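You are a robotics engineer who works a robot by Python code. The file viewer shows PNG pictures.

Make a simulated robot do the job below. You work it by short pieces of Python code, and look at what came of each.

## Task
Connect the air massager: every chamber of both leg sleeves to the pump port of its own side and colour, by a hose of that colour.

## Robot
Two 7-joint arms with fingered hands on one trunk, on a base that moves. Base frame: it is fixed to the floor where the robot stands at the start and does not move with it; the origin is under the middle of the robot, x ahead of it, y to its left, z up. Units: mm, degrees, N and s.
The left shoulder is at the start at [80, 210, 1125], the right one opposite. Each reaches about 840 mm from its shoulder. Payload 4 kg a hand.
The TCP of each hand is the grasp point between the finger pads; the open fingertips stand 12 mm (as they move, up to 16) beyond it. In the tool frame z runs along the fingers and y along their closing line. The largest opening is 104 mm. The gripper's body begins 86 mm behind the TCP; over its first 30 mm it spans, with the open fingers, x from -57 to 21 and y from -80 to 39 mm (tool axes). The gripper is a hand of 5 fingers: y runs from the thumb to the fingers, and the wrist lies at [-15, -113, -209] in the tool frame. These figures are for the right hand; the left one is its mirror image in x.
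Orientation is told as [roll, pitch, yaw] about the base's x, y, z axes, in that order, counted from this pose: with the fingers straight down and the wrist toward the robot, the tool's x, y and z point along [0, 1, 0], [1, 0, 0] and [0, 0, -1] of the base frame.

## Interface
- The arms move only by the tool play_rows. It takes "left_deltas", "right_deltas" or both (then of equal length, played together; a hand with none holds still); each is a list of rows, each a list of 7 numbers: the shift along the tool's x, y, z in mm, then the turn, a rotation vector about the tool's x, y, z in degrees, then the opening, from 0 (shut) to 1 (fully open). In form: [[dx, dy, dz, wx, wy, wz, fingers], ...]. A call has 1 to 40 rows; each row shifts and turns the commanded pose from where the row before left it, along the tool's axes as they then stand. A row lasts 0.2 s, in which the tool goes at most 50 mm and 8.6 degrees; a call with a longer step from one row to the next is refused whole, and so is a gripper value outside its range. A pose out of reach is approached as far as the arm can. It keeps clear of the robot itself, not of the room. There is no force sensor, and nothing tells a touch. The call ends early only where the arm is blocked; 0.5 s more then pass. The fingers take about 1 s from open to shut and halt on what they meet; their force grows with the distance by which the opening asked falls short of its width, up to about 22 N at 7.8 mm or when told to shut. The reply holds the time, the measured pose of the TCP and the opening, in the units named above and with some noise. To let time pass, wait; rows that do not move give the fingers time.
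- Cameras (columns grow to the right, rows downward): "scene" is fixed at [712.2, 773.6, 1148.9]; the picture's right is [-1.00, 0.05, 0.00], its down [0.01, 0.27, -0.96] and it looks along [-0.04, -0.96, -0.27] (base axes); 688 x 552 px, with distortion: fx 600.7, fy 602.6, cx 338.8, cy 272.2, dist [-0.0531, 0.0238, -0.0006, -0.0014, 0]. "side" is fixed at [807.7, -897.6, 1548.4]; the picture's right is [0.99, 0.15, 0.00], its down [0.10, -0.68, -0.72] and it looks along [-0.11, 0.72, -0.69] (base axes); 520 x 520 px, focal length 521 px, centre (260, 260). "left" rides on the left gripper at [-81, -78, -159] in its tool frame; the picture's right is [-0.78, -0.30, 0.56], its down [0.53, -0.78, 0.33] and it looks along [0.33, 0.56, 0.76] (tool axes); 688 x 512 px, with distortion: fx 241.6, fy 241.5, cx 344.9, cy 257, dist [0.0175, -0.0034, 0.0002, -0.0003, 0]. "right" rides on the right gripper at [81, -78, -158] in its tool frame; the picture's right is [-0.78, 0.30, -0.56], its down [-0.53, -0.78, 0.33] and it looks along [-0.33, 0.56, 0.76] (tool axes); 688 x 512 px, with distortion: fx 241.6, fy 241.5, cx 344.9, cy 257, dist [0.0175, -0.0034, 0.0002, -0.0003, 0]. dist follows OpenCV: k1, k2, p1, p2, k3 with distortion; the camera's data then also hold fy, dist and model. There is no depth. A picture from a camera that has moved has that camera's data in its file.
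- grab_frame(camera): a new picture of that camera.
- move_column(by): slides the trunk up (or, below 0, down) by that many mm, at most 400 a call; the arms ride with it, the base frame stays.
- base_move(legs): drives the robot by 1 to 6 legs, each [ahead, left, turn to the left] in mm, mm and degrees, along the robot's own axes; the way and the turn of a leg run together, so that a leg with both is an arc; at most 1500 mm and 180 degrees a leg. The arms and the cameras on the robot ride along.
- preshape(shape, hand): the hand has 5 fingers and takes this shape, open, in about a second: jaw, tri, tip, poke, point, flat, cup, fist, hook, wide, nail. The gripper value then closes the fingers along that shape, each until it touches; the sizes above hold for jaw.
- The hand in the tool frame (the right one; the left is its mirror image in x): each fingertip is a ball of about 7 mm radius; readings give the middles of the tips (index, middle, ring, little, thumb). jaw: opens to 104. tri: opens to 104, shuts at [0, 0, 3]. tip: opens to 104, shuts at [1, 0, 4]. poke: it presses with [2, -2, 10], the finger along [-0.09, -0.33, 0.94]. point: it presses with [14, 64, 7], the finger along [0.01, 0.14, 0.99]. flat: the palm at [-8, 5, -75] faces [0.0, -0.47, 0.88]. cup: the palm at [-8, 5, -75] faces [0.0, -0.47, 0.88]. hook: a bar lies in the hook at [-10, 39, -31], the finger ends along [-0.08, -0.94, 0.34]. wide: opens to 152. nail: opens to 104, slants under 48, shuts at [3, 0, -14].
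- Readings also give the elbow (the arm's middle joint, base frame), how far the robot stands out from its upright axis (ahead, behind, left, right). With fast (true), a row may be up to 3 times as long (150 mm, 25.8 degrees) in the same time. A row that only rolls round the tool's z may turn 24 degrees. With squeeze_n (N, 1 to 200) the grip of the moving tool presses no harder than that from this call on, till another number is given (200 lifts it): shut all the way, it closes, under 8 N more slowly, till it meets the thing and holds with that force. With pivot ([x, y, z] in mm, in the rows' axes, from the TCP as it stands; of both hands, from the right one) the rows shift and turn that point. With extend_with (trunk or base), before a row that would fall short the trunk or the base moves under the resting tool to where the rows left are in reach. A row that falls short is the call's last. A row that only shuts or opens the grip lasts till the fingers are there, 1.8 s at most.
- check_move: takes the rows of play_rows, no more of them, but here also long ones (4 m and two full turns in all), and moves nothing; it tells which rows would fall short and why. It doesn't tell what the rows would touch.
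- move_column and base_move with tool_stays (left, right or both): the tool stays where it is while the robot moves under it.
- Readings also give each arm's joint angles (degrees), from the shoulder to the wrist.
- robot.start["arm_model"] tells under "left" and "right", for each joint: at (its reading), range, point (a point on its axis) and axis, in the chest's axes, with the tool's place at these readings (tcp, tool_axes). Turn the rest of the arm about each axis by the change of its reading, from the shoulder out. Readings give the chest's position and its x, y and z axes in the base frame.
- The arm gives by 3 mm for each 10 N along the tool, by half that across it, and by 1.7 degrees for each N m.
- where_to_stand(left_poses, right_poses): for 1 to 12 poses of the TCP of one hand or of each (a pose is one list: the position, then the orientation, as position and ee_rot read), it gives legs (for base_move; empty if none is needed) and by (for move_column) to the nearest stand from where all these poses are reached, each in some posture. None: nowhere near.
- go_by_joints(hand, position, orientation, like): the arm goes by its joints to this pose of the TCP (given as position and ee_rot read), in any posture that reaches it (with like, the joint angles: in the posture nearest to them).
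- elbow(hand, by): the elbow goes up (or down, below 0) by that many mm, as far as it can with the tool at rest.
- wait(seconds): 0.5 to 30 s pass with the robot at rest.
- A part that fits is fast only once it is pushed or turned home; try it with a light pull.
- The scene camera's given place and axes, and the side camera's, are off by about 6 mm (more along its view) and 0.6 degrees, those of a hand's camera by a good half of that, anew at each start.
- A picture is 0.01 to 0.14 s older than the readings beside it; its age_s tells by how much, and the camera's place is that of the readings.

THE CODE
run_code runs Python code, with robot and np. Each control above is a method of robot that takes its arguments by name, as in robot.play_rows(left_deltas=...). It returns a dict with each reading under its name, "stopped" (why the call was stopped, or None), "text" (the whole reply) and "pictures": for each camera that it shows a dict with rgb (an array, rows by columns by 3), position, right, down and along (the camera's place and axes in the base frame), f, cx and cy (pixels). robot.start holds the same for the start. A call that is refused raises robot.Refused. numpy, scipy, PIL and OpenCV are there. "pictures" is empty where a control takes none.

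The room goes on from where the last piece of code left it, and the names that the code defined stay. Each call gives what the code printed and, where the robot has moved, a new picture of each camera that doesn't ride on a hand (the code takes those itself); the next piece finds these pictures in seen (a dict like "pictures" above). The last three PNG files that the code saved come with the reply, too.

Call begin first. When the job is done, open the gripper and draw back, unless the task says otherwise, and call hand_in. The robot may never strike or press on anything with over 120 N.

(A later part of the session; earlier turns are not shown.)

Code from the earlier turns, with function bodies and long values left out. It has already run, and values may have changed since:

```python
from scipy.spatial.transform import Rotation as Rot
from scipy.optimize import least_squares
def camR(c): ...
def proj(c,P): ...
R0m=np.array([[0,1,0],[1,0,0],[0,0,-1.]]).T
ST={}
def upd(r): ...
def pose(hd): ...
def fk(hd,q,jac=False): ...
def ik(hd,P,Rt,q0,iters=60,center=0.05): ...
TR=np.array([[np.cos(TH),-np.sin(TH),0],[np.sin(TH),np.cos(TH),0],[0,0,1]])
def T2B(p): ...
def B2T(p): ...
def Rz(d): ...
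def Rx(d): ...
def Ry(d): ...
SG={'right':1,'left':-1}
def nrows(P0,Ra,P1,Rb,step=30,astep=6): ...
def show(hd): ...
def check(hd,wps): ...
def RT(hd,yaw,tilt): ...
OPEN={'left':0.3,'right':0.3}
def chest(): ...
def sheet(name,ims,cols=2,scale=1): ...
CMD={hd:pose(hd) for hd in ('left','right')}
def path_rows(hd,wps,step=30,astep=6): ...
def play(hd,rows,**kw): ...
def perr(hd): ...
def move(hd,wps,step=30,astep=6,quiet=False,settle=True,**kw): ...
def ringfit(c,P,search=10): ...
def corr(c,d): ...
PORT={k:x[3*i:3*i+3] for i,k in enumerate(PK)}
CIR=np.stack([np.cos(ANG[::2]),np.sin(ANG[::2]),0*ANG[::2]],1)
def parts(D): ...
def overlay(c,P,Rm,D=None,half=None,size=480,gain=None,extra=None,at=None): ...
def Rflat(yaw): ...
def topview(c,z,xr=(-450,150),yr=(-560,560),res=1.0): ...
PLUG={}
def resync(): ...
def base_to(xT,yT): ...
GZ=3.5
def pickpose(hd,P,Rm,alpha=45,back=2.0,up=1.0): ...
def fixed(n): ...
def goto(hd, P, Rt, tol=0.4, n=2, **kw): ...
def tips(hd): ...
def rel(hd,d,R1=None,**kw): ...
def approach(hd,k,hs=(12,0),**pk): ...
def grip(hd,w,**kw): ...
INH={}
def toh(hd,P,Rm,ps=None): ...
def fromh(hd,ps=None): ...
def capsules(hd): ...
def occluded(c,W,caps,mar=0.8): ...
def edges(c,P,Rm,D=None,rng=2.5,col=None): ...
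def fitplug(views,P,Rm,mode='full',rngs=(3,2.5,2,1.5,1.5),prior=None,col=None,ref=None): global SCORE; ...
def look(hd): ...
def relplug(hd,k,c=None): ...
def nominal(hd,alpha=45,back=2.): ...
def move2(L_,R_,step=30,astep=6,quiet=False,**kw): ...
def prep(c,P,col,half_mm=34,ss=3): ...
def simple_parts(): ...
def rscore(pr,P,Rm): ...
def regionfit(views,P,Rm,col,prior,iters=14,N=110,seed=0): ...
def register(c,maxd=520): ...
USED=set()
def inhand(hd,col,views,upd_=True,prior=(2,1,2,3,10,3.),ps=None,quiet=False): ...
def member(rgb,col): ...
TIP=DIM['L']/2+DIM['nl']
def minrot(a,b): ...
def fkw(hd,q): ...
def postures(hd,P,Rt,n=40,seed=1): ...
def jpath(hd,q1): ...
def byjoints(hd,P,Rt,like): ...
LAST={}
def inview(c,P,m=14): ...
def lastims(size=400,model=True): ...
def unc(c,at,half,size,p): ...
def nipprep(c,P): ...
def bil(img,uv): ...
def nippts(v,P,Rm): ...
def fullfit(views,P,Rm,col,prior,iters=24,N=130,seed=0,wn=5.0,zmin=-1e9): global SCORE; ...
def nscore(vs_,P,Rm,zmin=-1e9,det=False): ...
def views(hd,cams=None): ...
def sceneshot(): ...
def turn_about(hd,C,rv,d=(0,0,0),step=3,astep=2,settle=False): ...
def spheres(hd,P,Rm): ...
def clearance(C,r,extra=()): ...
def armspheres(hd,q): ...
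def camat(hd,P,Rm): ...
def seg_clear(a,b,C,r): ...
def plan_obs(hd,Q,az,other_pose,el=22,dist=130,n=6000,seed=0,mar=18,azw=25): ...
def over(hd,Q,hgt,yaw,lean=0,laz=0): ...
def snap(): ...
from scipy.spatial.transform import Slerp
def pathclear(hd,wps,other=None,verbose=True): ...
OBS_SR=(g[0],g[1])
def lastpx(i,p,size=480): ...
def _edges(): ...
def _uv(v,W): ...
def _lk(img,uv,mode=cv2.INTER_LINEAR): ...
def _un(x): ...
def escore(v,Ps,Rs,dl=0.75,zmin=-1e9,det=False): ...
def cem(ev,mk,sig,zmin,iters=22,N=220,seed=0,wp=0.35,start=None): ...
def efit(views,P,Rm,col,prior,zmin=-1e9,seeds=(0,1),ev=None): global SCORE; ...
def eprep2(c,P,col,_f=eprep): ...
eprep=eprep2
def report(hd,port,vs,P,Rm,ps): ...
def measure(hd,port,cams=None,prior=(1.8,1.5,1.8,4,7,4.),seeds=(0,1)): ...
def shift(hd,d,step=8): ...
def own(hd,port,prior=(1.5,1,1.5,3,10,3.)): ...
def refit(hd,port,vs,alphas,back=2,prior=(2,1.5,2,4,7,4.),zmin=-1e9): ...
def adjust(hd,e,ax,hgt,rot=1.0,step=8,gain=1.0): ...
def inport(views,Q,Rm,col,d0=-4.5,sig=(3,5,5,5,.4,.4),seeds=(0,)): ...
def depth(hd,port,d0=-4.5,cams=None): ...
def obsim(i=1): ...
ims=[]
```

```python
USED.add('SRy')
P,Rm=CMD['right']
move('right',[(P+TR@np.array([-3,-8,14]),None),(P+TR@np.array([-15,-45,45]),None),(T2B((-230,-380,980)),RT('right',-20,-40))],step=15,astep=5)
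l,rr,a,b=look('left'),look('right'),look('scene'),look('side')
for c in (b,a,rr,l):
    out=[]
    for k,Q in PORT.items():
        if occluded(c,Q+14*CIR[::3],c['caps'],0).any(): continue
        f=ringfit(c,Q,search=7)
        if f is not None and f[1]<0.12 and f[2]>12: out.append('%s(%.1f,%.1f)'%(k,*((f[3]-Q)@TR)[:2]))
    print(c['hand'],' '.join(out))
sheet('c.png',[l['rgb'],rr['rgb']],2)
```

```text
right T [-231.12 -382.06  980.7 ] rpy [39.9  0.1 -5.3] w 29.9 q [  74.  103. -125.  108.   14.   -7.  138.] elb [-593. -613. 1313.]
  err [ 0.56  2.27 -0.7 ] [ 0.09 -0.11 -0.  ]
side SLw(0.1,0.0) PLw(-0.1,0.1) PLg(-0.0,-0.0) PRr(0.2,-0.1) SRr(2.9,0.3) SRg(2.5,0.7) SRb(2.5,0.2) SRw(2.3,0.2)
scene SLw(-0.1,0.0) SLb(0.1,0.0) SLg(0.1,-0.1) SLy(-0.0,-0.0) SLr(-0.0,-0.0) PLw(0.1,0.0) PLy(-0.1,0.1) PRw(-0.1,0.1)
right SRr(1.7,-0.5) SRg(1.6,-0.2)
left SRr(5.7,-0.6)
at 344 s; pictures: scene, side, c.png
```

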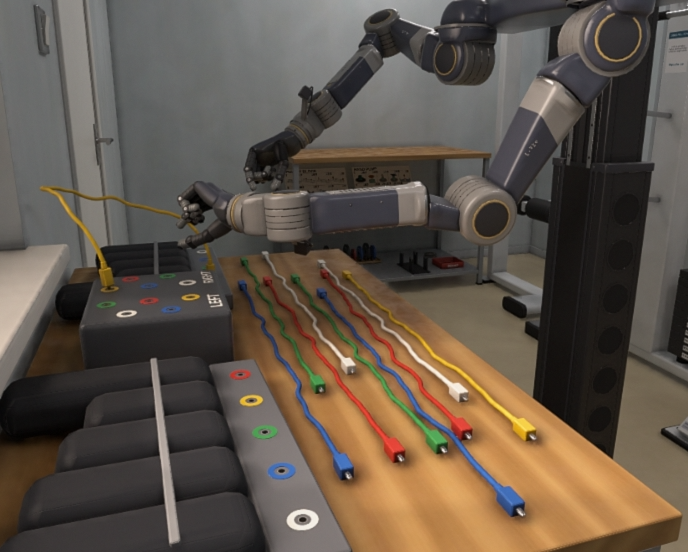

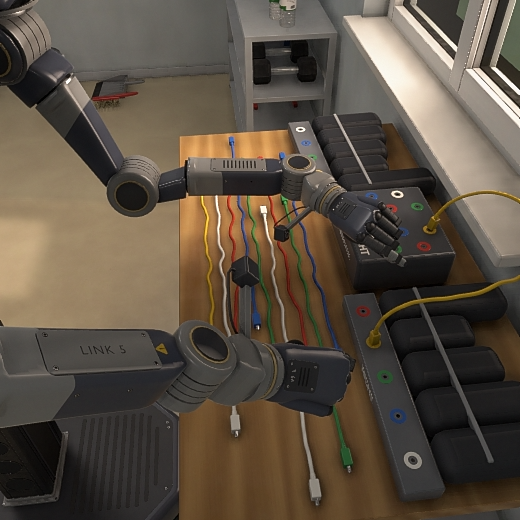

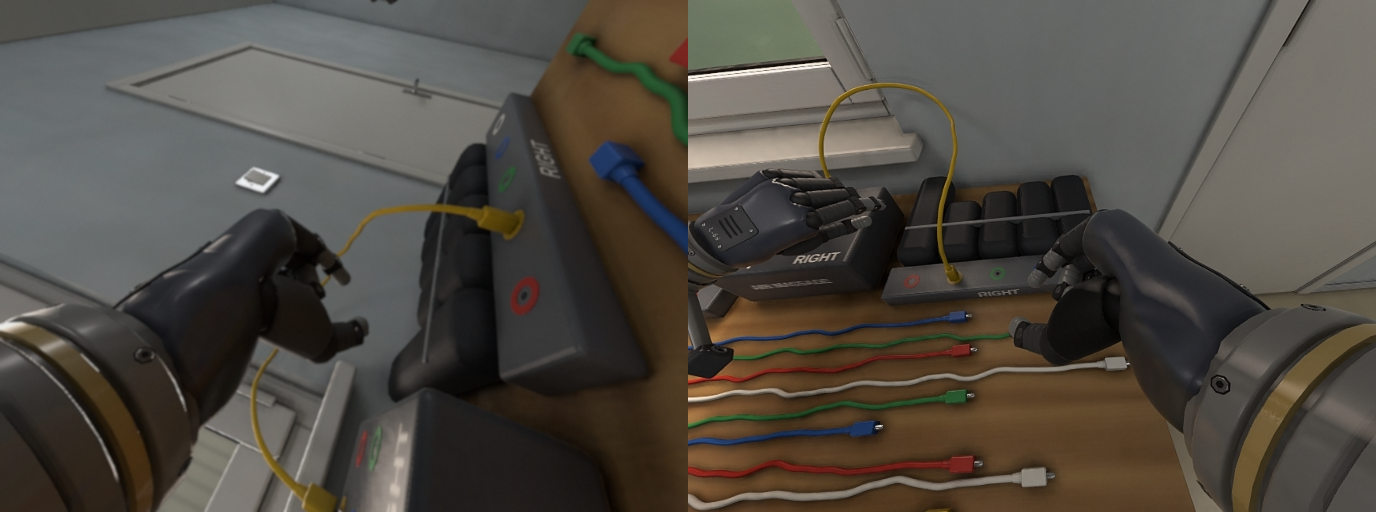

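```python
def remap(cs=None,verbose=True):
    cs=cs or [look('side'),look('scene')]
    for body in ('SL','SR','P'):
        ks=[k for k in PORT if k.startswith(body)]; obs=[]
        for c in cs:
            for k in ks:
                if k in USED or occluded(c,PORT[k]+14*CIR[::3],c['caps'],0).any(): continue
                f=ringfit(c,PORT[k],search=6)
                if f is not None and f[1]<0.1 and f[2]>12 and np.linalg.norm(f[3]-PORT[k])<9: obs.append((c,k,f[0]))
        if not obs: print(body,'no rings'); continue
        C=np.mean([PORT[k] for k in ks],0); mv=lambda u,P:C+Rz(u[2])@(P-C)+np.r_[u[:2],0]
        o=least_squares(lambda u:np.r_[np.concatenate([proj(c,mv(u,PORT[k]))[0]-uv for c,k,uv in obs])/0.1,u/np.array([5,5,.5])],np.zeros(3),loss='soft_l1')
        if verbose: print(body,len(obs),'shift',(np.r_[o.x[:2],0]@TR)[:2].round(1),'turn %.2f'%o.x[2],end='; ')
        if np.linalg.norm(o.x[:2])>0.45 or abs(o.x[2])>0.2:
            for k in ks: PORT[k]=mv(o.x,PORT[k])
    print()
remap([b,a])
def register(c,maxd=520):
    obs=[]
    for k,P in PORT.items():
        if np.linalg.norm(P-c['position'])>maxd or k in USED: continue
        if occluded(c,P+14*CIR[::3],c.get('caps',[]),0).any(): continue
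        f=ringfit(c,P,search=4.5)
        if f is not None and f[1]<0.11 and f[2]>10 and np.linalg.norm(f[3]-P)<8: obs.append((P,f[0],k))
    if not obs: print('  no rings for',c['hand']); return c
    W=np.array([o[0] for o in obs]); U=np.array([o[1] for o in obs])
    o=least_squares(lambda d:np.r_[(proj(corr(c,d),W)-U).ravel()/0.1,d/np.array([1,1,1,.2,.2,.2])],np.zeros(6),loss='soft_l1')
    c2=corr(c,o.x); c2['reg']=(len(obs),float(np.abs(proj(c2,W)-U).mean()))
    dR=camR(c2).T@camR(c); p,r_=c['poses'][c['hand']]
    c2['true']=(c2['position']+dR@(p-c['position']),dR@r_)
    return c2
def polyline(pts,r=6,ds=20):
    pts=np.array(pts,float); out=[]
    for a_,b_ in zip(pts[:-1],pts[1:]): out+=list(a_+np.linspace(0,1,int(np.linalg.norm(b_-a_)/ds)+2)[:,None]*(b_-a_))
    return np.array(out),np.full(len(out),float(r))
OBST=[polyline([(61,-38,890),(63,-38,930),(80,-45,965),(130,-60,1010),(200,-110,1045),(200,-200,1020),(100,-260,980),(0,-255,950),(-70,-250,905),(-103,-253,870),(-103,-253,835)],10)]
g=OBS_SR
w=[(g[0]+TR@np.array([-60,80,50]),g[1]),(T2B((-100,110,1020)),RT('left',35,-45))]
pathclear('left',w); move('left',w,step=40,astep=8)
l=register(look('left')); a,b=look('scene'),look('side'); rr=register(look('right'))
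Rg=TR@Rz(40)@np.array([[0,1,0],[1,0,0],[0,0,-1.]])
P1,R1,dp=inport([l,a,b,rr],PORT['PRy'],Rg,'y',d0=-5,sig=(2,6,6,10,.4,.4),seeds=(0,1)); print(dp,np.degrees(-(R1[:,2]@TR)[:2]),'yaw',np.degrees(np.arctan2(*(R1[:,1]@TR)[1::-1])))
PRY=(P1,R1)
P2,R2,dp2=inport([l,a,b,rr] if inview(l,PORT['SRy']) else [b,rr],PORT['SRy'],TR@Rz(8)@np.array([[0,1,0],[1,0,0],[0,0,-1.]]),'y',d0=-9,sig=(2,4,4,10,.4,.4)); print(dp2,np.degrees(-(R2[:,2]@TR)[:2]))
sheet('b.png',[overlay(c,P1,R1,size=400) for c in (l,a,b,rr)]+[overlay(c,P2,R2,size=400) for c in (b,rr)],4)
```

```text
SL 6 shift [-0. -0.] turn 0.01; SR 4 shift [2.6 0.3] turn -0.11; P 6 shift [-0.  0.] turn 0.00; 
 clearance (43, 1, array([ -65., -146.,  949.])) joint margin 40 q2min 22 q end [-14.  38.  37.  91.   7. -75.  24.]
left T [-100.57  108.47 1021.8 ] rpy [-45.1   0.   49.5] w 28.9 q [-14.  38.  38.  92.   7. -76.  24.] elb [-492.   35.  987.]
  err [ 0.16  1.62 -1.8 ] [0.06 0.08 0.2 ]
-3.6515477003840076 [ 7.49 -3.95] yaw 39.884777726044824
-10.17222161726934 [ 0.97 -0.24]
at 349 s; pictures: scene, side, b.png
```

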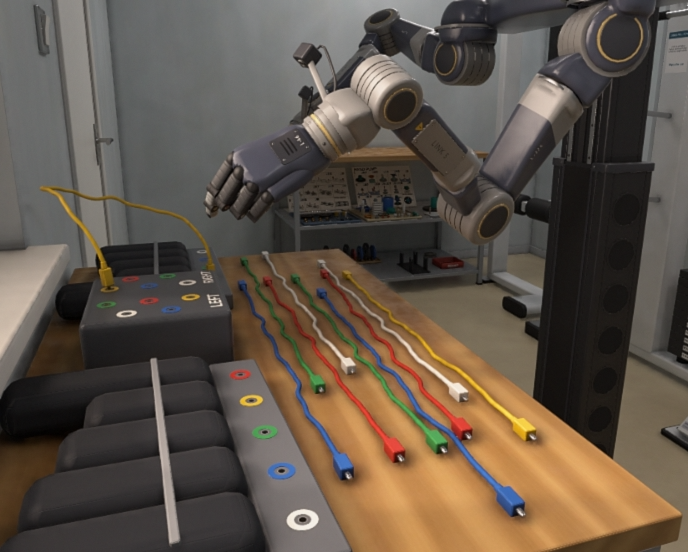

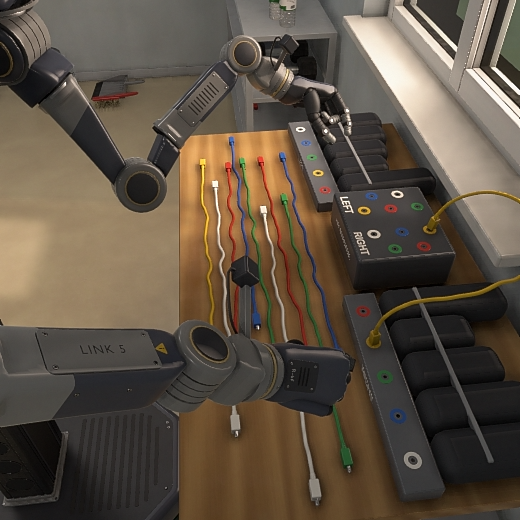

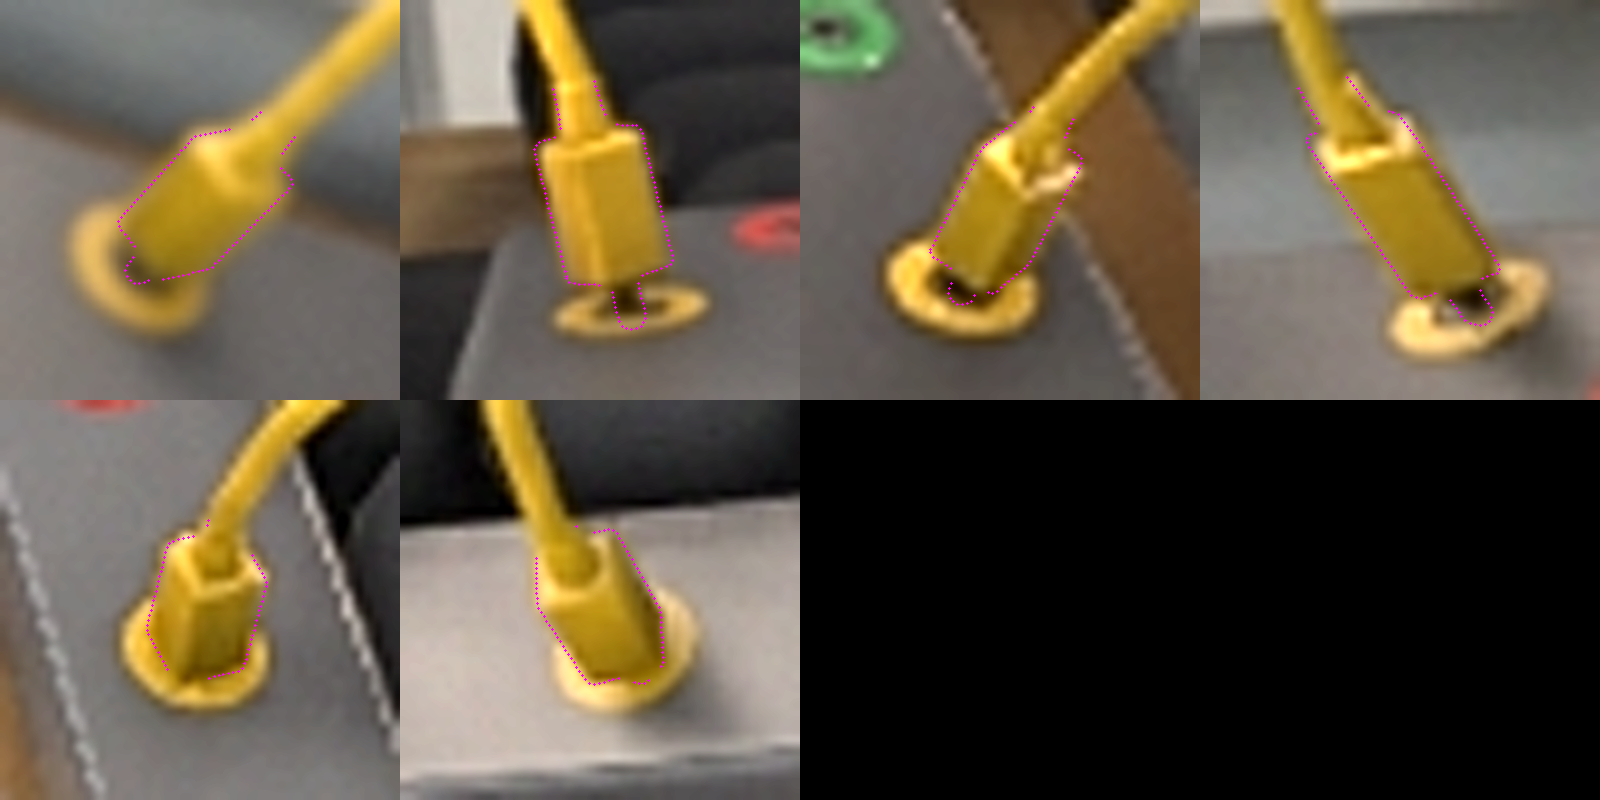

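```python
upd(robot.elbow(hand='right',by=-200)); show('right')
def grasp_standing(hd,P,Rm,yaw,tilt=-42,back=2):
    Rn=RT(hd,yaw,tilt); Rt=minrot(np.array([0,0,-1.]),Rm[:,2])@Rn
    return P-back*Rm[:,2]-GZ*Rt[:,2],Rt
GP=grasp_standing('left',*PRY,40)
G=plan_obs('right',PORT['PRy'],235,GP,n=12000,mar=22)
for g in G: pathclear('right',[(g[0]+TR@np.array([-60,-20,40]),g[1]),(g[0],g[1])])
```

```text
right T [-231.43 -381.67  980.9 ] rpy [39.9  0.  -5.3] w 29.9 q [ 87.  67. -97. 108.  64. -39.  57.] elb [-665. -608. 1116.]
obs [ 105. -176.  955.] [-47. -19.  58.] (220, 23, 212, 23) [  -2.   74. -102.   14.    2.    3.   48.]
obs [  80. -158. 1006.] [-29. -46.  61.] (223, 28, 265, 47) [  8.  69. -77.  21.   4.  27.  43.]
obs [  82. -161.  923.] [-31. -19.  46.] (210, 27, 209, 29) [ -5.  71. -75.  13.  75. -12. -38.]
obs [  68. -158.  919.] [-34. -14.  58.] (214, 23, 232, 27) [  -1.   77. -111.   18.  -44.   12.  108.]
 clearance (20, 1, array([   8., -221.,  993.])) joint margin 12 q2min 67 q end [  -2.   75. -106.   14.   17.    3.   38.]
 clearance (47, 6, array([  80., -158., 1006.])) joint margin 19 q2min 63 q end [  8.  72. -89.  21.  21.  28.  38.]
 clearance (17, 1, array([ -36., -227.,  967.])) joint margin 11 q2min 67 q end [  -5.   75. -104.   13.  103.   -9.  -36.]
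 clearance (19, 1, array([ -43., -221.,  964.])) joint margin 0 q2min 67 q end [  -5.   82. -147.   19.   36.   11.   71.]
at 351 s; pictures: scene, side
```

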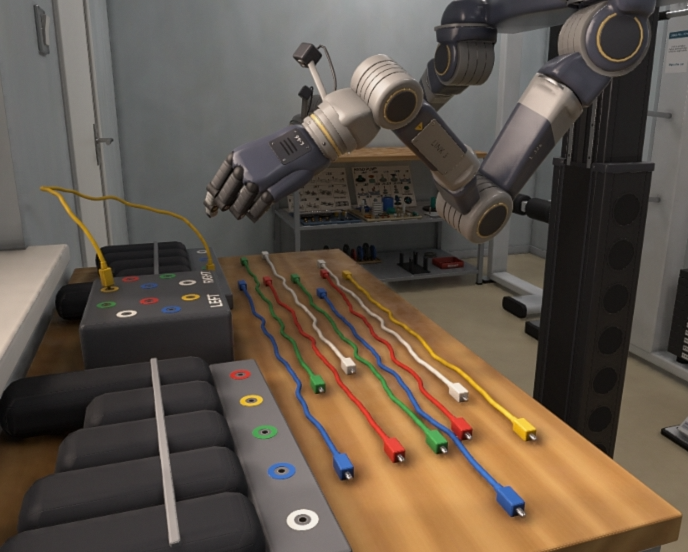

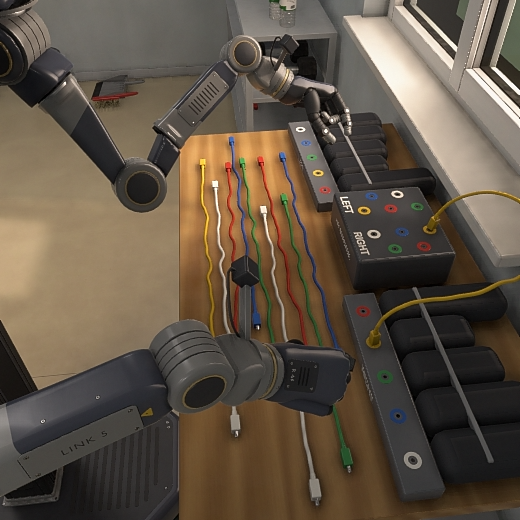

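```python
def RO(hd,yaw,pitch,tilt=0): return TR@Rz(yaw)@Ry(pitch)@Rx(-SG[hd]*tilt)@R0m
w=[(T2B((-220,-200,990)),RO('right',20,-35)),(T2B((-70,-145,940)),RO('right',20,-35))]
cl=pathclear('right',w); print(check('right',w)[:50])
if cl>15: move('right',w,step=35,astep=7)
OPEN['left']=0.3
P,Rt=GP; w=[(P-Rt[:,2]*60+[0,0,10],Rt),(P-Rt[:,2]*25,Rt)]
move('left',w,step=25,astep=6)
vs=views('left',['left','right','scene','side']); print([c.get('reg') for c in vs],vs[0]['true'][0]-CMD['left'][0])
off=vs[0]['true'][0]-CMD['left'][0]
move('left',[(P-off,Rt)],step=8)
LAST['R']=PRY[1]; depth('left','PRy',-3.7,['left','right','scene','side']); print((tips('left')[[0,4]]-LAST['P'])@LAST['R'])
sheet('b.png',lastims(400),4)
```

```text
clearance (42, 1, array([ -70., -145.,  940.])) joint margin 22 q2min 47 q end [ 29.  51. -82.  77.  -6. -30.  61.]
every row is in reach
right fingertips at the last
right T [ -70.19 -145.76  939.1 ] rpy [  0.1 -34.7  34.3] w 29.9 q [ 29.  51. -82.  77.  -5. -31.  61.] elb [-462. -458. 1044.]
  err [-0.01  0.78  0.9 ] [ 0.1  -0.29  0.34]
left T [ 56.22 -25.71 931.1 ] rpy [-34.2   3.4  54.8] w 32.0 q [-16.  63.  28.  30. -28. -44.  57.] elb [-410.   13. 1085.]
  err [-1.58 -1.43 -1.05] [ 0.2  -0.05  0.12]
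[(3, 0.018744137638217733), (5, 0.03899948958243158), None, None] [1.81 1.75 1.67]
left T [ 60.58 -38.22 909.1 ] rpy [-34.2   3.4  54.8] w 32.0 q [-15.  64.  26.  23. -31. -40.  62.] elb [-406.   11. 1089.]
  err [ 0.02 -1.18 -1.39] [ 0.2  -0.05  0.12]
PRy depth -4.4 lean [ 7.8 -4. ] sc 12 cmd z 907.7 lag [-0.3 -1.1 -1.4] inh [-1.2  1.3  6.5] w 32.0
[[  2.94  21.29  -2.88]
 [ -0.97 -24.49  -2.69]]
at 360 s; pictures: scene, side, b.png
```

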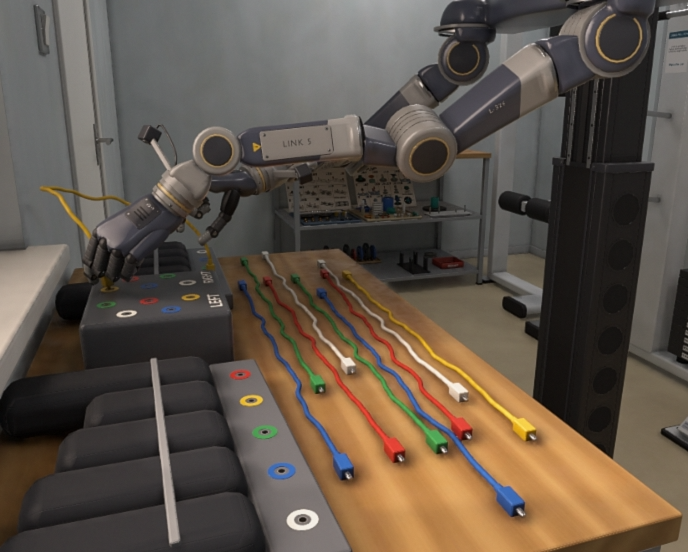

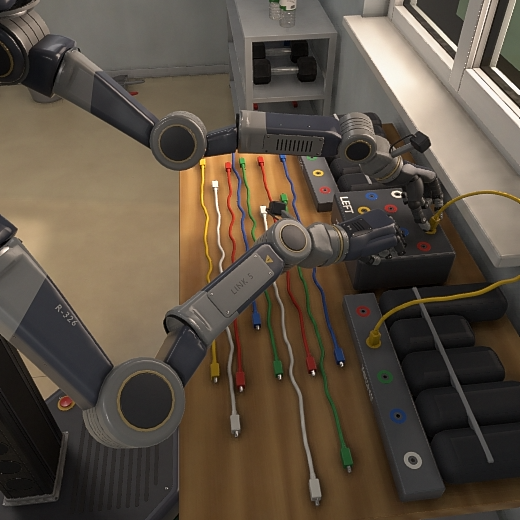

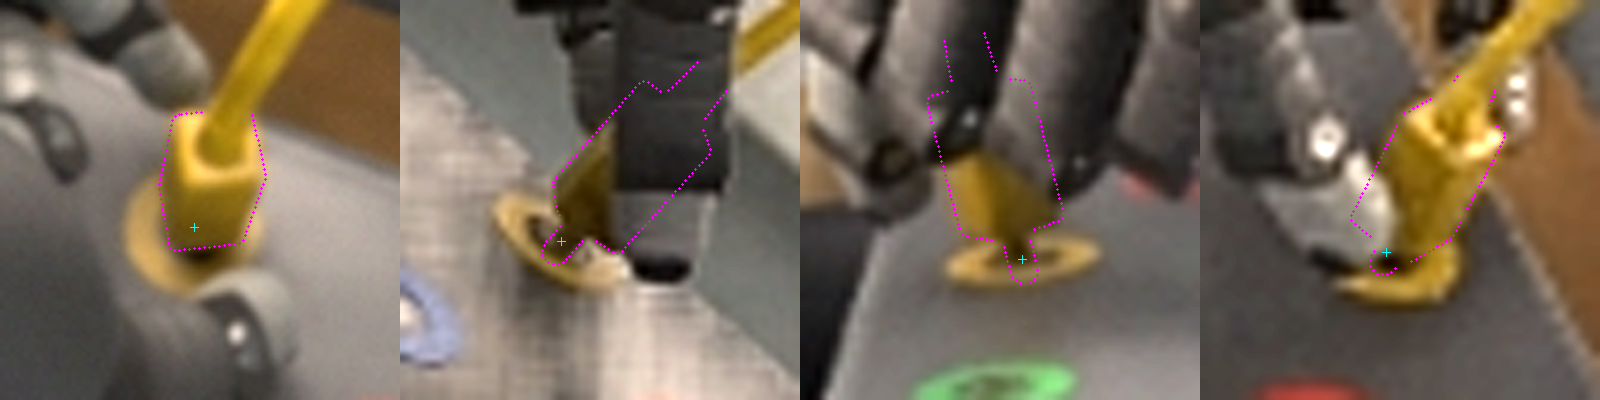

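```python
shift('left',CMD['left'][1][:,1]*1.3); grip('left',0.0); dp=depth('left','PRy',-4.3); print(ST['left_fingertips'][0],ST['left_fingertips'][4])
def upright(hd,dz,gain=1.0,step=3):
    Q=PORT[LAST['port']]; P,Rm=CMD[hd]; a,b=INH[hd]; C=P+Rm@(a+(TIP+LAST['dp']+1.5)*b[:,2])
    dR=Rot.from_rotvec(gain*Rot.from_matrix(minrot(LAST['R'][:,2],np.array([0,0,-1.]))).as_rotvec()).as_matrix()
    play(hd,path_rows(hd,[(C+dR@(P-C)+[0,0,dz],dR@Rm)],step,3)+[[0,0,0,0,0,0,OPEN[hd]]]*2)
ims=[]
for dz in (-2,-2.5,-2.5,-2.5):
    upright('left',dz); dp=depth('left','PRy',dp-1); ims.append(obsim(3)); print(ST['left_fingertips'][0],ST['left_fingertips'][4])
    if dp<-9.5: break
sheet('b.png',lastims(400)+ims,4)
```

```text
PRy depth -3.2 lean [ 2.5 -5.1] sc 11 cmd z 907.6 lag [ 0.3 -1.1  0.9] inh [-1.7 -0.7  1.3] w 7.0
[-1.5, 10.1, 4.2] [-0.5, -11.4, 3.5]
PRy depth -3.3 lean [1.5 0.9] sc 9 cmd z 905.5 lag [-0.1 -2.7 -1.6] inh [-2.1 -1.7  3.4] w 6.3
[-1.5, 10.1, 4.2] [0.1, -13.7, 3.1]
PRy depth -0.9 lean [0.6 2.2] sc 12 cmd z 903.1 lag [ 1.  -2.1 -4.5] inh [-2.7  1.5  2.1] w 6.3
[-1.5, 10.1, 4.2] [-0.4, -13.0, 3.3]
PRy depth -4.2 lean [-0.4 -1.5] sc 11 cmd z 900.6 lag [-0.9 -1.5 -5.6] inh [-2.1 -1.9  1.8] w 6.4
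[-1.5, 10.1, 4.2] [-0.4, -13.0, 3.3]
PRy depth -4.7 lean [2.3 0. ] sc 9 cmd z 898.0 lag [-1.5 -1.  -5.5] inh [-1.5 -1.7  0.6] w 6.5
[-1.5, 10.1, 4.2] [-1.9, -13.1, 2.7]
at 366 s; pictures: scene, side, b.png
```

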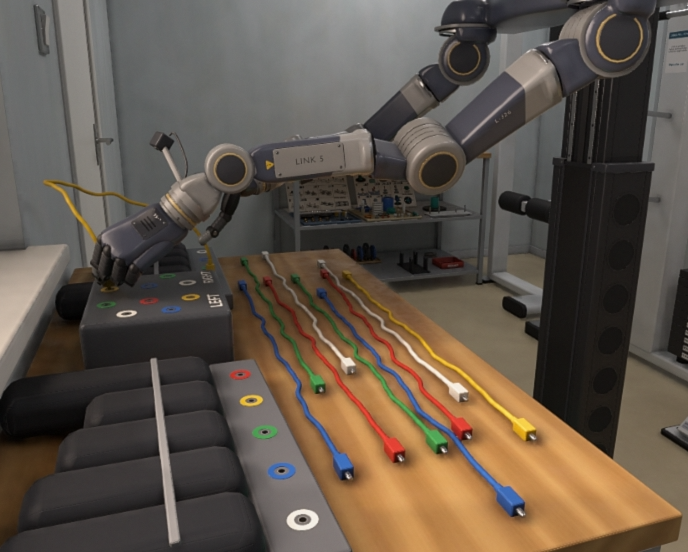

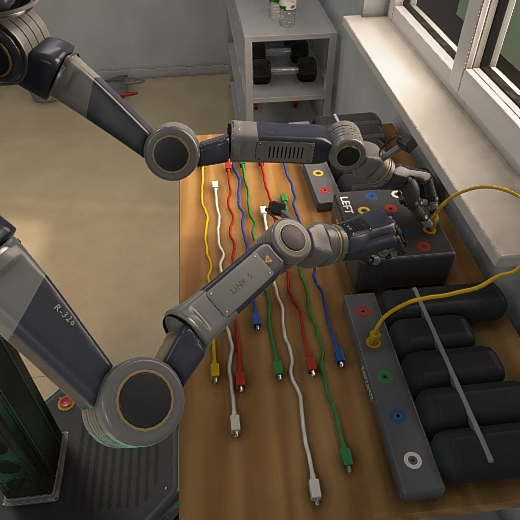

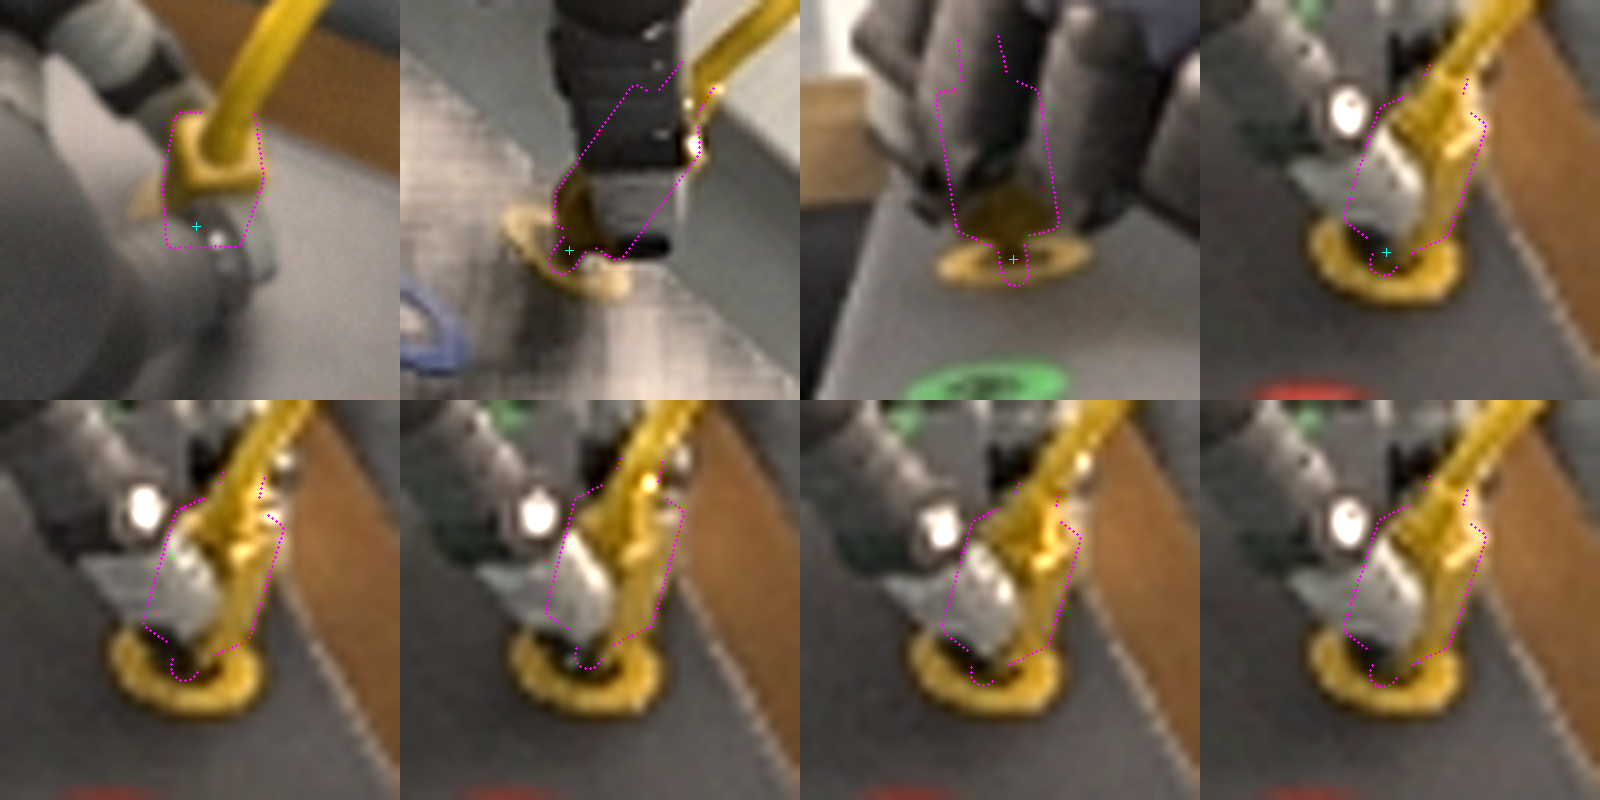

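```python
ims=[]
for dz in (-2,-2,-2,-2):
    upright('left',dz,gain=0.7); dp=depth('left','PRy',dp-0.5); ims.append(sceneshot()); print(ST['left_fingertips'][0],ST['left_fingertips'][4],perr('left')[1])
    if dp<-9.3 or perr('left')[0][2]<-11: break
shift('left',(0,0,3))
sheet('b.png',lastims(400)+ims,4)
```

```text
PRy depth -4.8 lean [0.9 0.9] sc 5 cmd z 896.1 lag [-1.5 -2.3 -7.5] inh [-3.  -1.2  1.5] w 6.5
[-1.5, 10.1, 4.2] [-3.3, -11.7, 2.9] [ 0.01  0.78 -0.09]
PRy depth -4.8 lean [0.  0.5] sc 7 cmd z 894.1 lag [-1.6 -2.1 -9.1] inh [-1.9 -2.3  0.6] w 6.5
[-1.5, 10.1, 4.2] [-3.3, -11.7, 2.9] [ 0.13  0.78 -0.18]
PRy depth -10.1 lean [ 1.3 -0.5] sc 5 cmd z 892.1 lag [-0.7 -2.3 -8.7] inh [-2.  -0.9  3.9] w 7.4
[-1.5, 10.1, 4.2] [-0.7, -11.9, 2.5] [-0.11  0.73 -0.18]
at 370 s; pictures: scene, side, b.png
```

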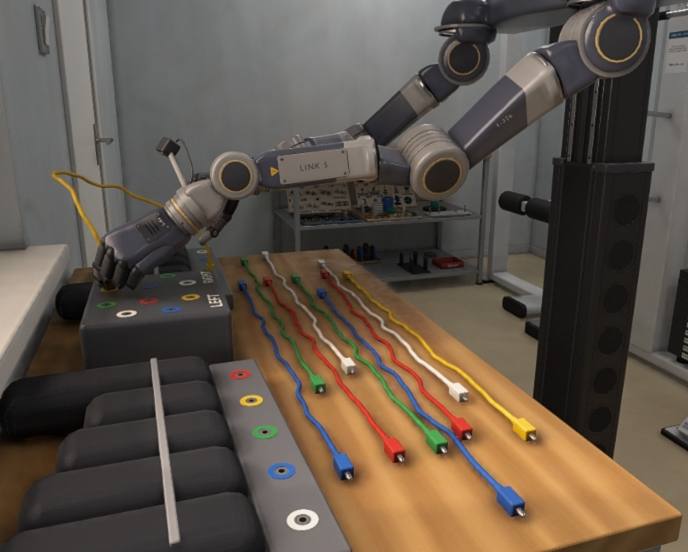

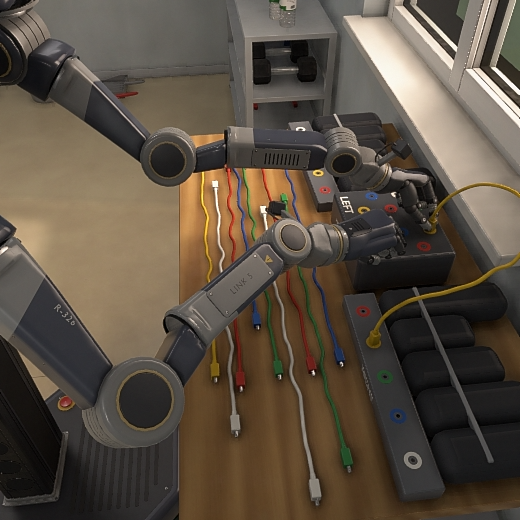

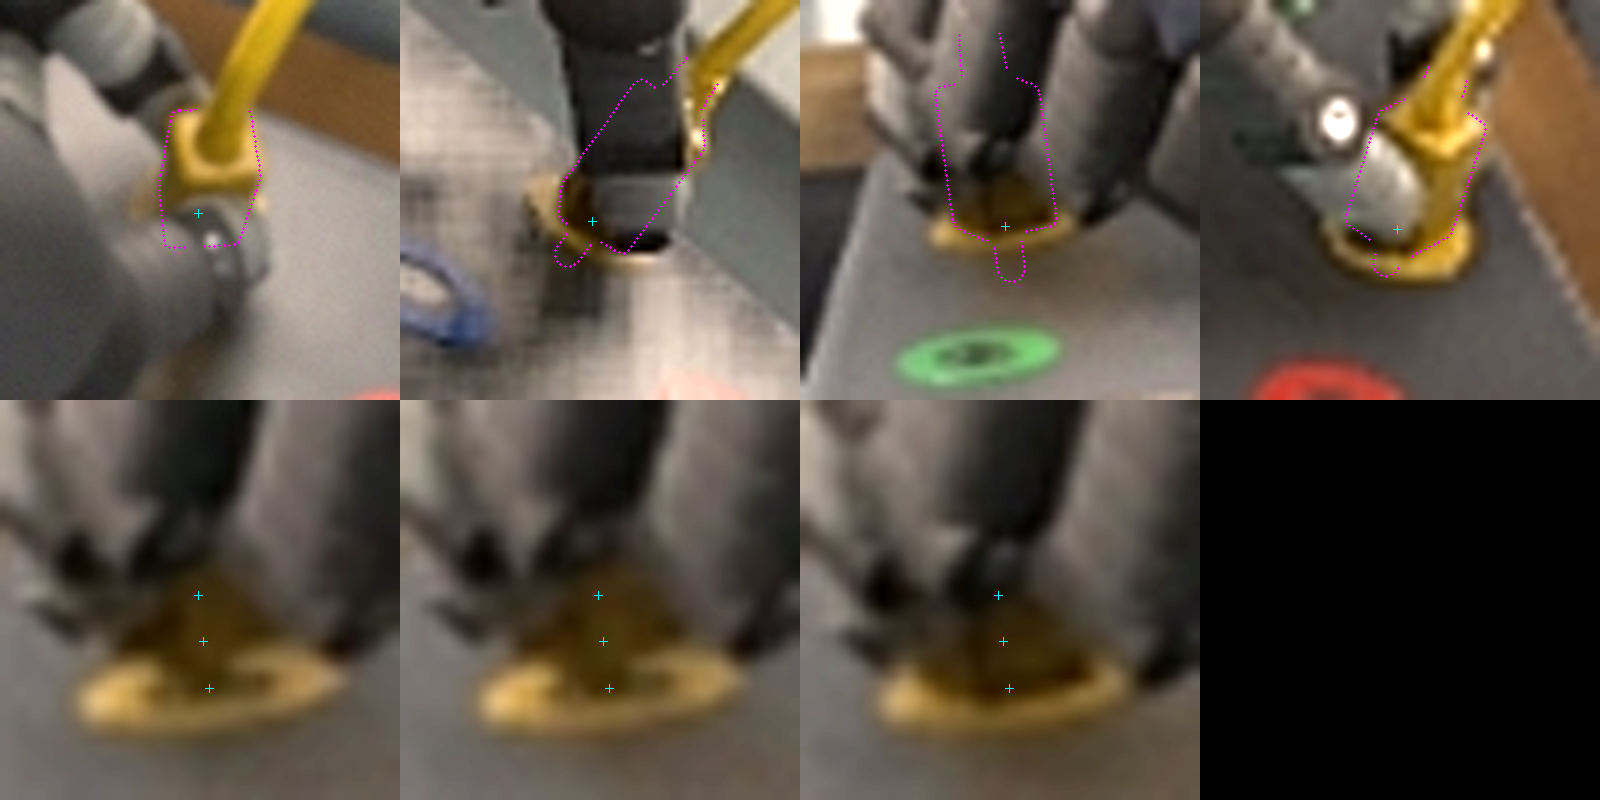

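```python
def release(hd,slack=-2.5,w=0.25,back=45):
    lag=perr(hd)[0][2]
    if lag<slack: shift(hd,(0,0,slack-lag),step=4)
    grip(hd,0.14); grip(hd,w)
    P,Rm=CMD[hd]; z=Rm[:,2].copy(); z[2]=0; z/=np.linalg.norm(z)
    move(hd,[(P-z*10+[0,0,10],None),(P-z*back+[0,0,back*0.9],None)],step=10,quiet=True)
release('left')
move('left',[(T2B((-120,130,1020)),RT('left',30,-45))],step=35,quiet=True)
SEAT={}
def verify(port,yaw,cams=('left','right','scene','side')):
    vs=[c for c in (look(n) for n in cams) if inview(c,PORT[port]+[0,0,13]) and np.linalg.norm(c['position']-PORT[port])<(520 if c['hand'] in CMD else 1150)]
    vs=[register(c) if c['hand'] in CMD else c for c in vs]
    P,Rm,dp=inport(vs,PORT[port],TR@Rz(yaw)@np.array([[0,1,0],[1,0,0],[0,0,-1.]]),port[2],d0=-8,sig=(3,4,4,10,.4,.4),seeds=(0,1))
    print(port,'depth %.1f lean'%dp,np.degrees(-(Rm[:,2]@TR)[:2]).round(1),'sc %.0f'%LAST['score']); SEAT[port]=(dp,yaw)
    return [overlay(c,P,Rm,size=330) for c in vs]
ims=verify('PRy',40)+verify('SRy',8,('right','side')); remap()
sheet('b.png',ims,5)
```

```text
PRy depth -9.8 lean [0.  0.4] sc 30
SRy depth -10.3 lean [0.6 0.4] sc 12
SL 7 shift [-0.  0.] turn 0.00; SR 4 shift [ 0. -0.] turn -0.00; P 7 shift [ 0. -0.] turn 0.03;
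at 377 s; pictures: scene, side, b.png
```

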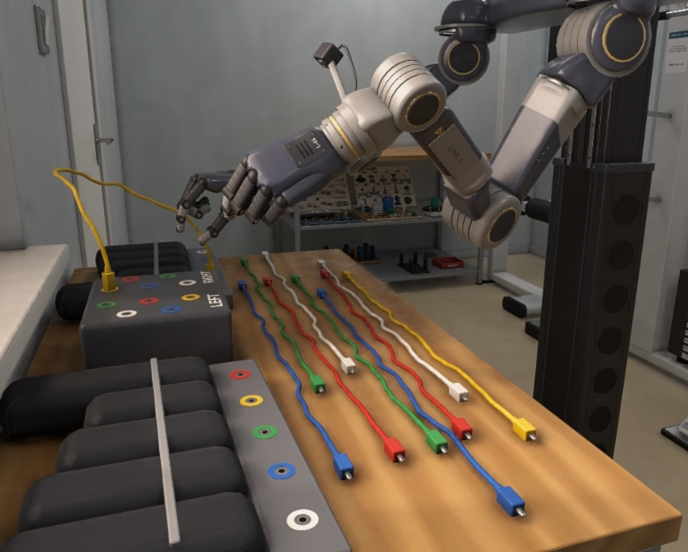

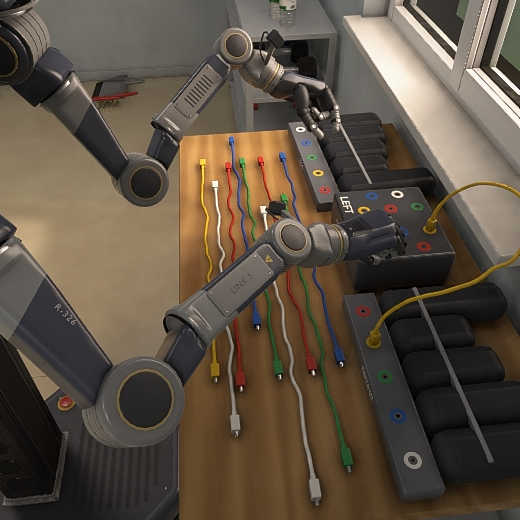

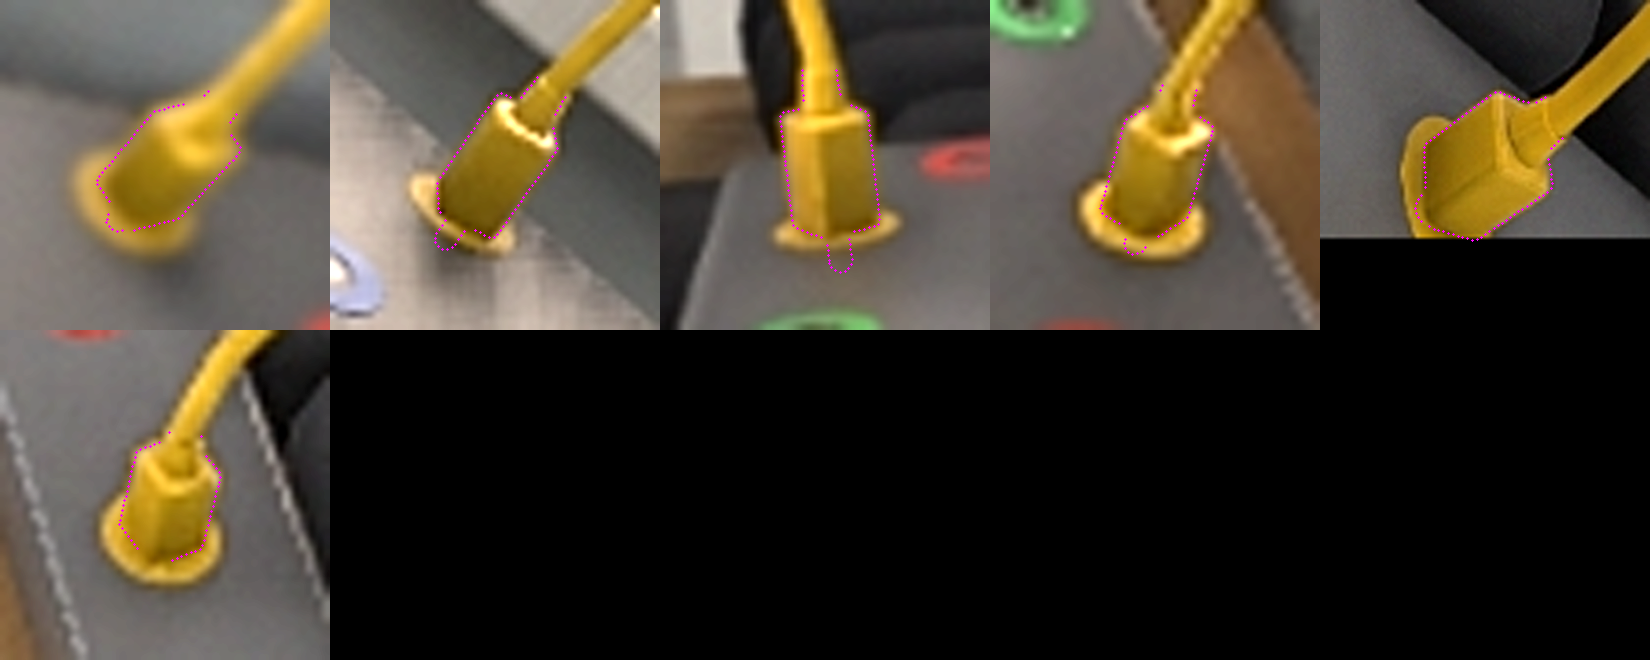

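```python
def sim(hd,q0,base,wps,P0=None):
    c=T2B(base); A=TR; q=np.array(q0,float); p,r_=fk(hd,q); P,Rm=c+A@p,A@r_; out=[]
    for P1,R1 in wps:
        n=nrows(P,Rm,P1,R1,25,7); sl=Slerp([0,1],Rot.from_matrix([Rm,R1])); qm=1e9;q2=1e9;ez=1e9;em=0
        for t in np.linspace(0,1,n+1)[1:]:
            q,e,m,el=ik(hd,A.T@(P+t*(P1-P)-c),A.T@sl(t).as_matrix(),q,5,center=0); qm=min(qm,m); q2=min(q2,q[1]); ez=min(ez,el[2]+base[2]); em=max(em,e)
        out.append('m%.0f e%.0f q%s elb%s'%(qm,em,q.round().astype(int).tolist(),(el+base).round().astype(int).tolist())); P,Rm=P1,R1
    return q,out
def homeq(hd,base,P,Rt,ref=(45,55,-60,100,25,-90,30)):
    q,e,m,el=ik(hd,TR.T@(P-T2B(base)),TR.T@Rt,ref,30,center=0.01); return q
for base in ((-738,60,1233),(-738,120,1280)):
  print(base)
  for hd,k,port,yaw in (('left','w2L','SLw',45),('right','w2R','PLw',-45)):
    P,Rt=pickpose(hd,*PLUG[k],alpha=50); q0=homeq(hd,base,P+[0,0,120],Rt); s=-SG[hd]
    wps=[(P+[0,0,120],Rt),(P,Rt),(P+TR@np.array([10,-s*35,125]),RT(hd,0,25)),(T2B((-260,60+s*210,1040)),RT(hd,s*25,-42)),(PORT[port]+[0,0,90],RT(hd,yaw,-45)),(PORT[port]+[0,0,18],RT(hd,yaw,-45))]
    q,out=sim(hd,q0,np.array(base),wps); print(hd); print('  '+'\n  '.join(out))
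```

```text
(-738, 60, 1233)
left
  m0 e2 q[41, 24, -95, 113, -39, -115, 18] elb[-582, 366, 959]
  m3 e0 q[57, 21, -115, 95, -39, -101, 38] elb[-612, 377, 956]
  m7 e0 q[40, 20, -79, 122, -22, -108, 22] elb[-597, 351, 950]
  m9 e0 q[51, 21, -35, 122, 35, -87, 43] elb[-611, 351, 948]
  m28 e0 q[50, 34, -28, 72, 38, -51, 32] elb[-568, 395, 975]
  m57 e0 q[49, 31, -29, 62, 43, -40, 23] elb[-575, 384, 968]
right
  m9 e0 q[98, 50, -116, 121, -14, -81, 18] elb[-709, -380, 1048]
  m7 e0 q[100, 44, -130, 102, -29, -68, 34] elb[-714, -359, 1026]
  m6 e0 q[97, 53, -100, 123, 19, -76, 17] elb[-711, -386, 1056]
  m12 e0 q[76, 35, -66, 122, 43, -76, 56] elb[-637, -316, 985]
  m27 e0 q[-6, 65, -54, 39, 6, -50, 113] elb[-393, -139, 1098]
  m26 e0 q[-9, 62, -56, 28, 1, -39, 120] elb[-402, -122, 1083]
(-738, 120, 1280)
left
  m0 e4 q[21, 21, -85, 100, -39, -115, 29] elb[-566, 388, 1000]
  m3 e0 q[25, 15, -90, 79, -41, -99, 45] elb[-600, 382, 990]
  m10 e0 q[27, 19, -78, 111, -26, -105, 34] elb[-587, 390, 994]
  m12 e0 q[52, 10, -49, 122, 21, -76, 45] elb[-648, 371, 982]
  m28 e0 q[51, 28, -40, 73, 32, -42, 42] elb[-589, 440, 1009]
  m56 e0 q[50, 27, -42, 61, 39, -29, 34] elb[-592, 434, 1006]
right
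  m2 e0 q[105, 53, -119, 111, -15, -64, 21] elb[-740, -321, 1108]
  m1 e0 q[105, 42, -128, 89, -33, -52, 36] elb[-731, -288, 1067]
  m1 e0 q[103, 62, -109, 112, 22, -57, 19] elb[-738, -346, 1146]
  m5 e0 q[95, 45, -85, 114, 56, -57, 48] elb[-697, -299, 1069]
  m18 e0 q[3, 60, -59, 42, 7, -43, 112] elb[-407, -120, 1123]
  m26 e0 q[-2, 57, -60, 28, 0, -32, 121] elb[-412, -96, 1112]
at 377 s; pictures: none, as the robot has not moved
```

```python
def flatfit(vs,P,Rm,col,sig=(3,3,.4,4)):
    ev=[eprep(c,P,col) for c in vs]
    def mk(U): return P+U[:,:3],Rot.from_rotvec(np.c_[0*U[:,:2],np.radians(U[:,3])]).as_matrix()@Rm
    sc_,P2,R2,mu=max((cem(ev,mk,sig,-1e9,iters=16,N=140,seed=s) for s in (0,1)),key=lambda a:a[0]); LAST['score']=sc_
    return P2,R2
def basepos():
    xyh=ST['robot x, y, heading']; b_=B2T((xyh[0],xyh[1],0)); b_[2]=ST['chest position'][2]; return b_
def setposture(hd,P,Rt,ref=(40,50,-55,95,25,-90,25)):
    for d in ((0,0,0,0,0,0,0),(10,5,-10,0,0,0,0),(-10,-5,10,0,0,0,0),(20,10,-20,0,0,0,0)):
        c,A=chest(); q,e,m,el=ik(hd,A.T@(P-c),A.T@Rt,np.array(ref)+d,30,center=0.01); dev,an,tr=jpath(hd,q)
        if tr[:,2].min()<900: print('low path',tr[:,2].min()); continue
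        try: byjoints(hd,P,Rt,q); return True
        except robot.Refused as ex: print('refused',q.round())
    return False
move('right',[(T2B((-200,-250,1010)),RO('right',10,-15)),(T2B((-230,-350,1020)),RT('right',0,0))],step=35,astep=7,quiet=True)
move('left',[(T2B((-230,130,1020)),RT('left',0,0))],step=35,astep=7,quiet=True)
base_to(-840,-46)
setposture('left',T2B((-330,250,1000)),RT('left',0,15)); setposture('right',T2B((-330,-340,1000)),RT('right',0,15))
```

```text
base [-838.77  -42.24    0.  ] 15.1 chest z 1235.4
left T [-331.17  249.71 1000.  ] rpy [15.1 -0.1 14.6] w 27.2 q [ 52.  47. -59. 109.  21. -96.  15.] elb [-644.  344. 1024.]
  err [1.06 0.58 0.  ] [-0.12  0.07  0.1 ]
right T [-329.72 -340.58 1000.  ] rpy [-15.    0.   14.6] w 29.9 q [ 54.  47. -60. 109.  22. -96.  15.] elb [-644. -434. 1025.]
  err [-0.42  0.49  0.  ] [ 0.  -0.   0.1]
at 389 s; pictures: scene, side
```

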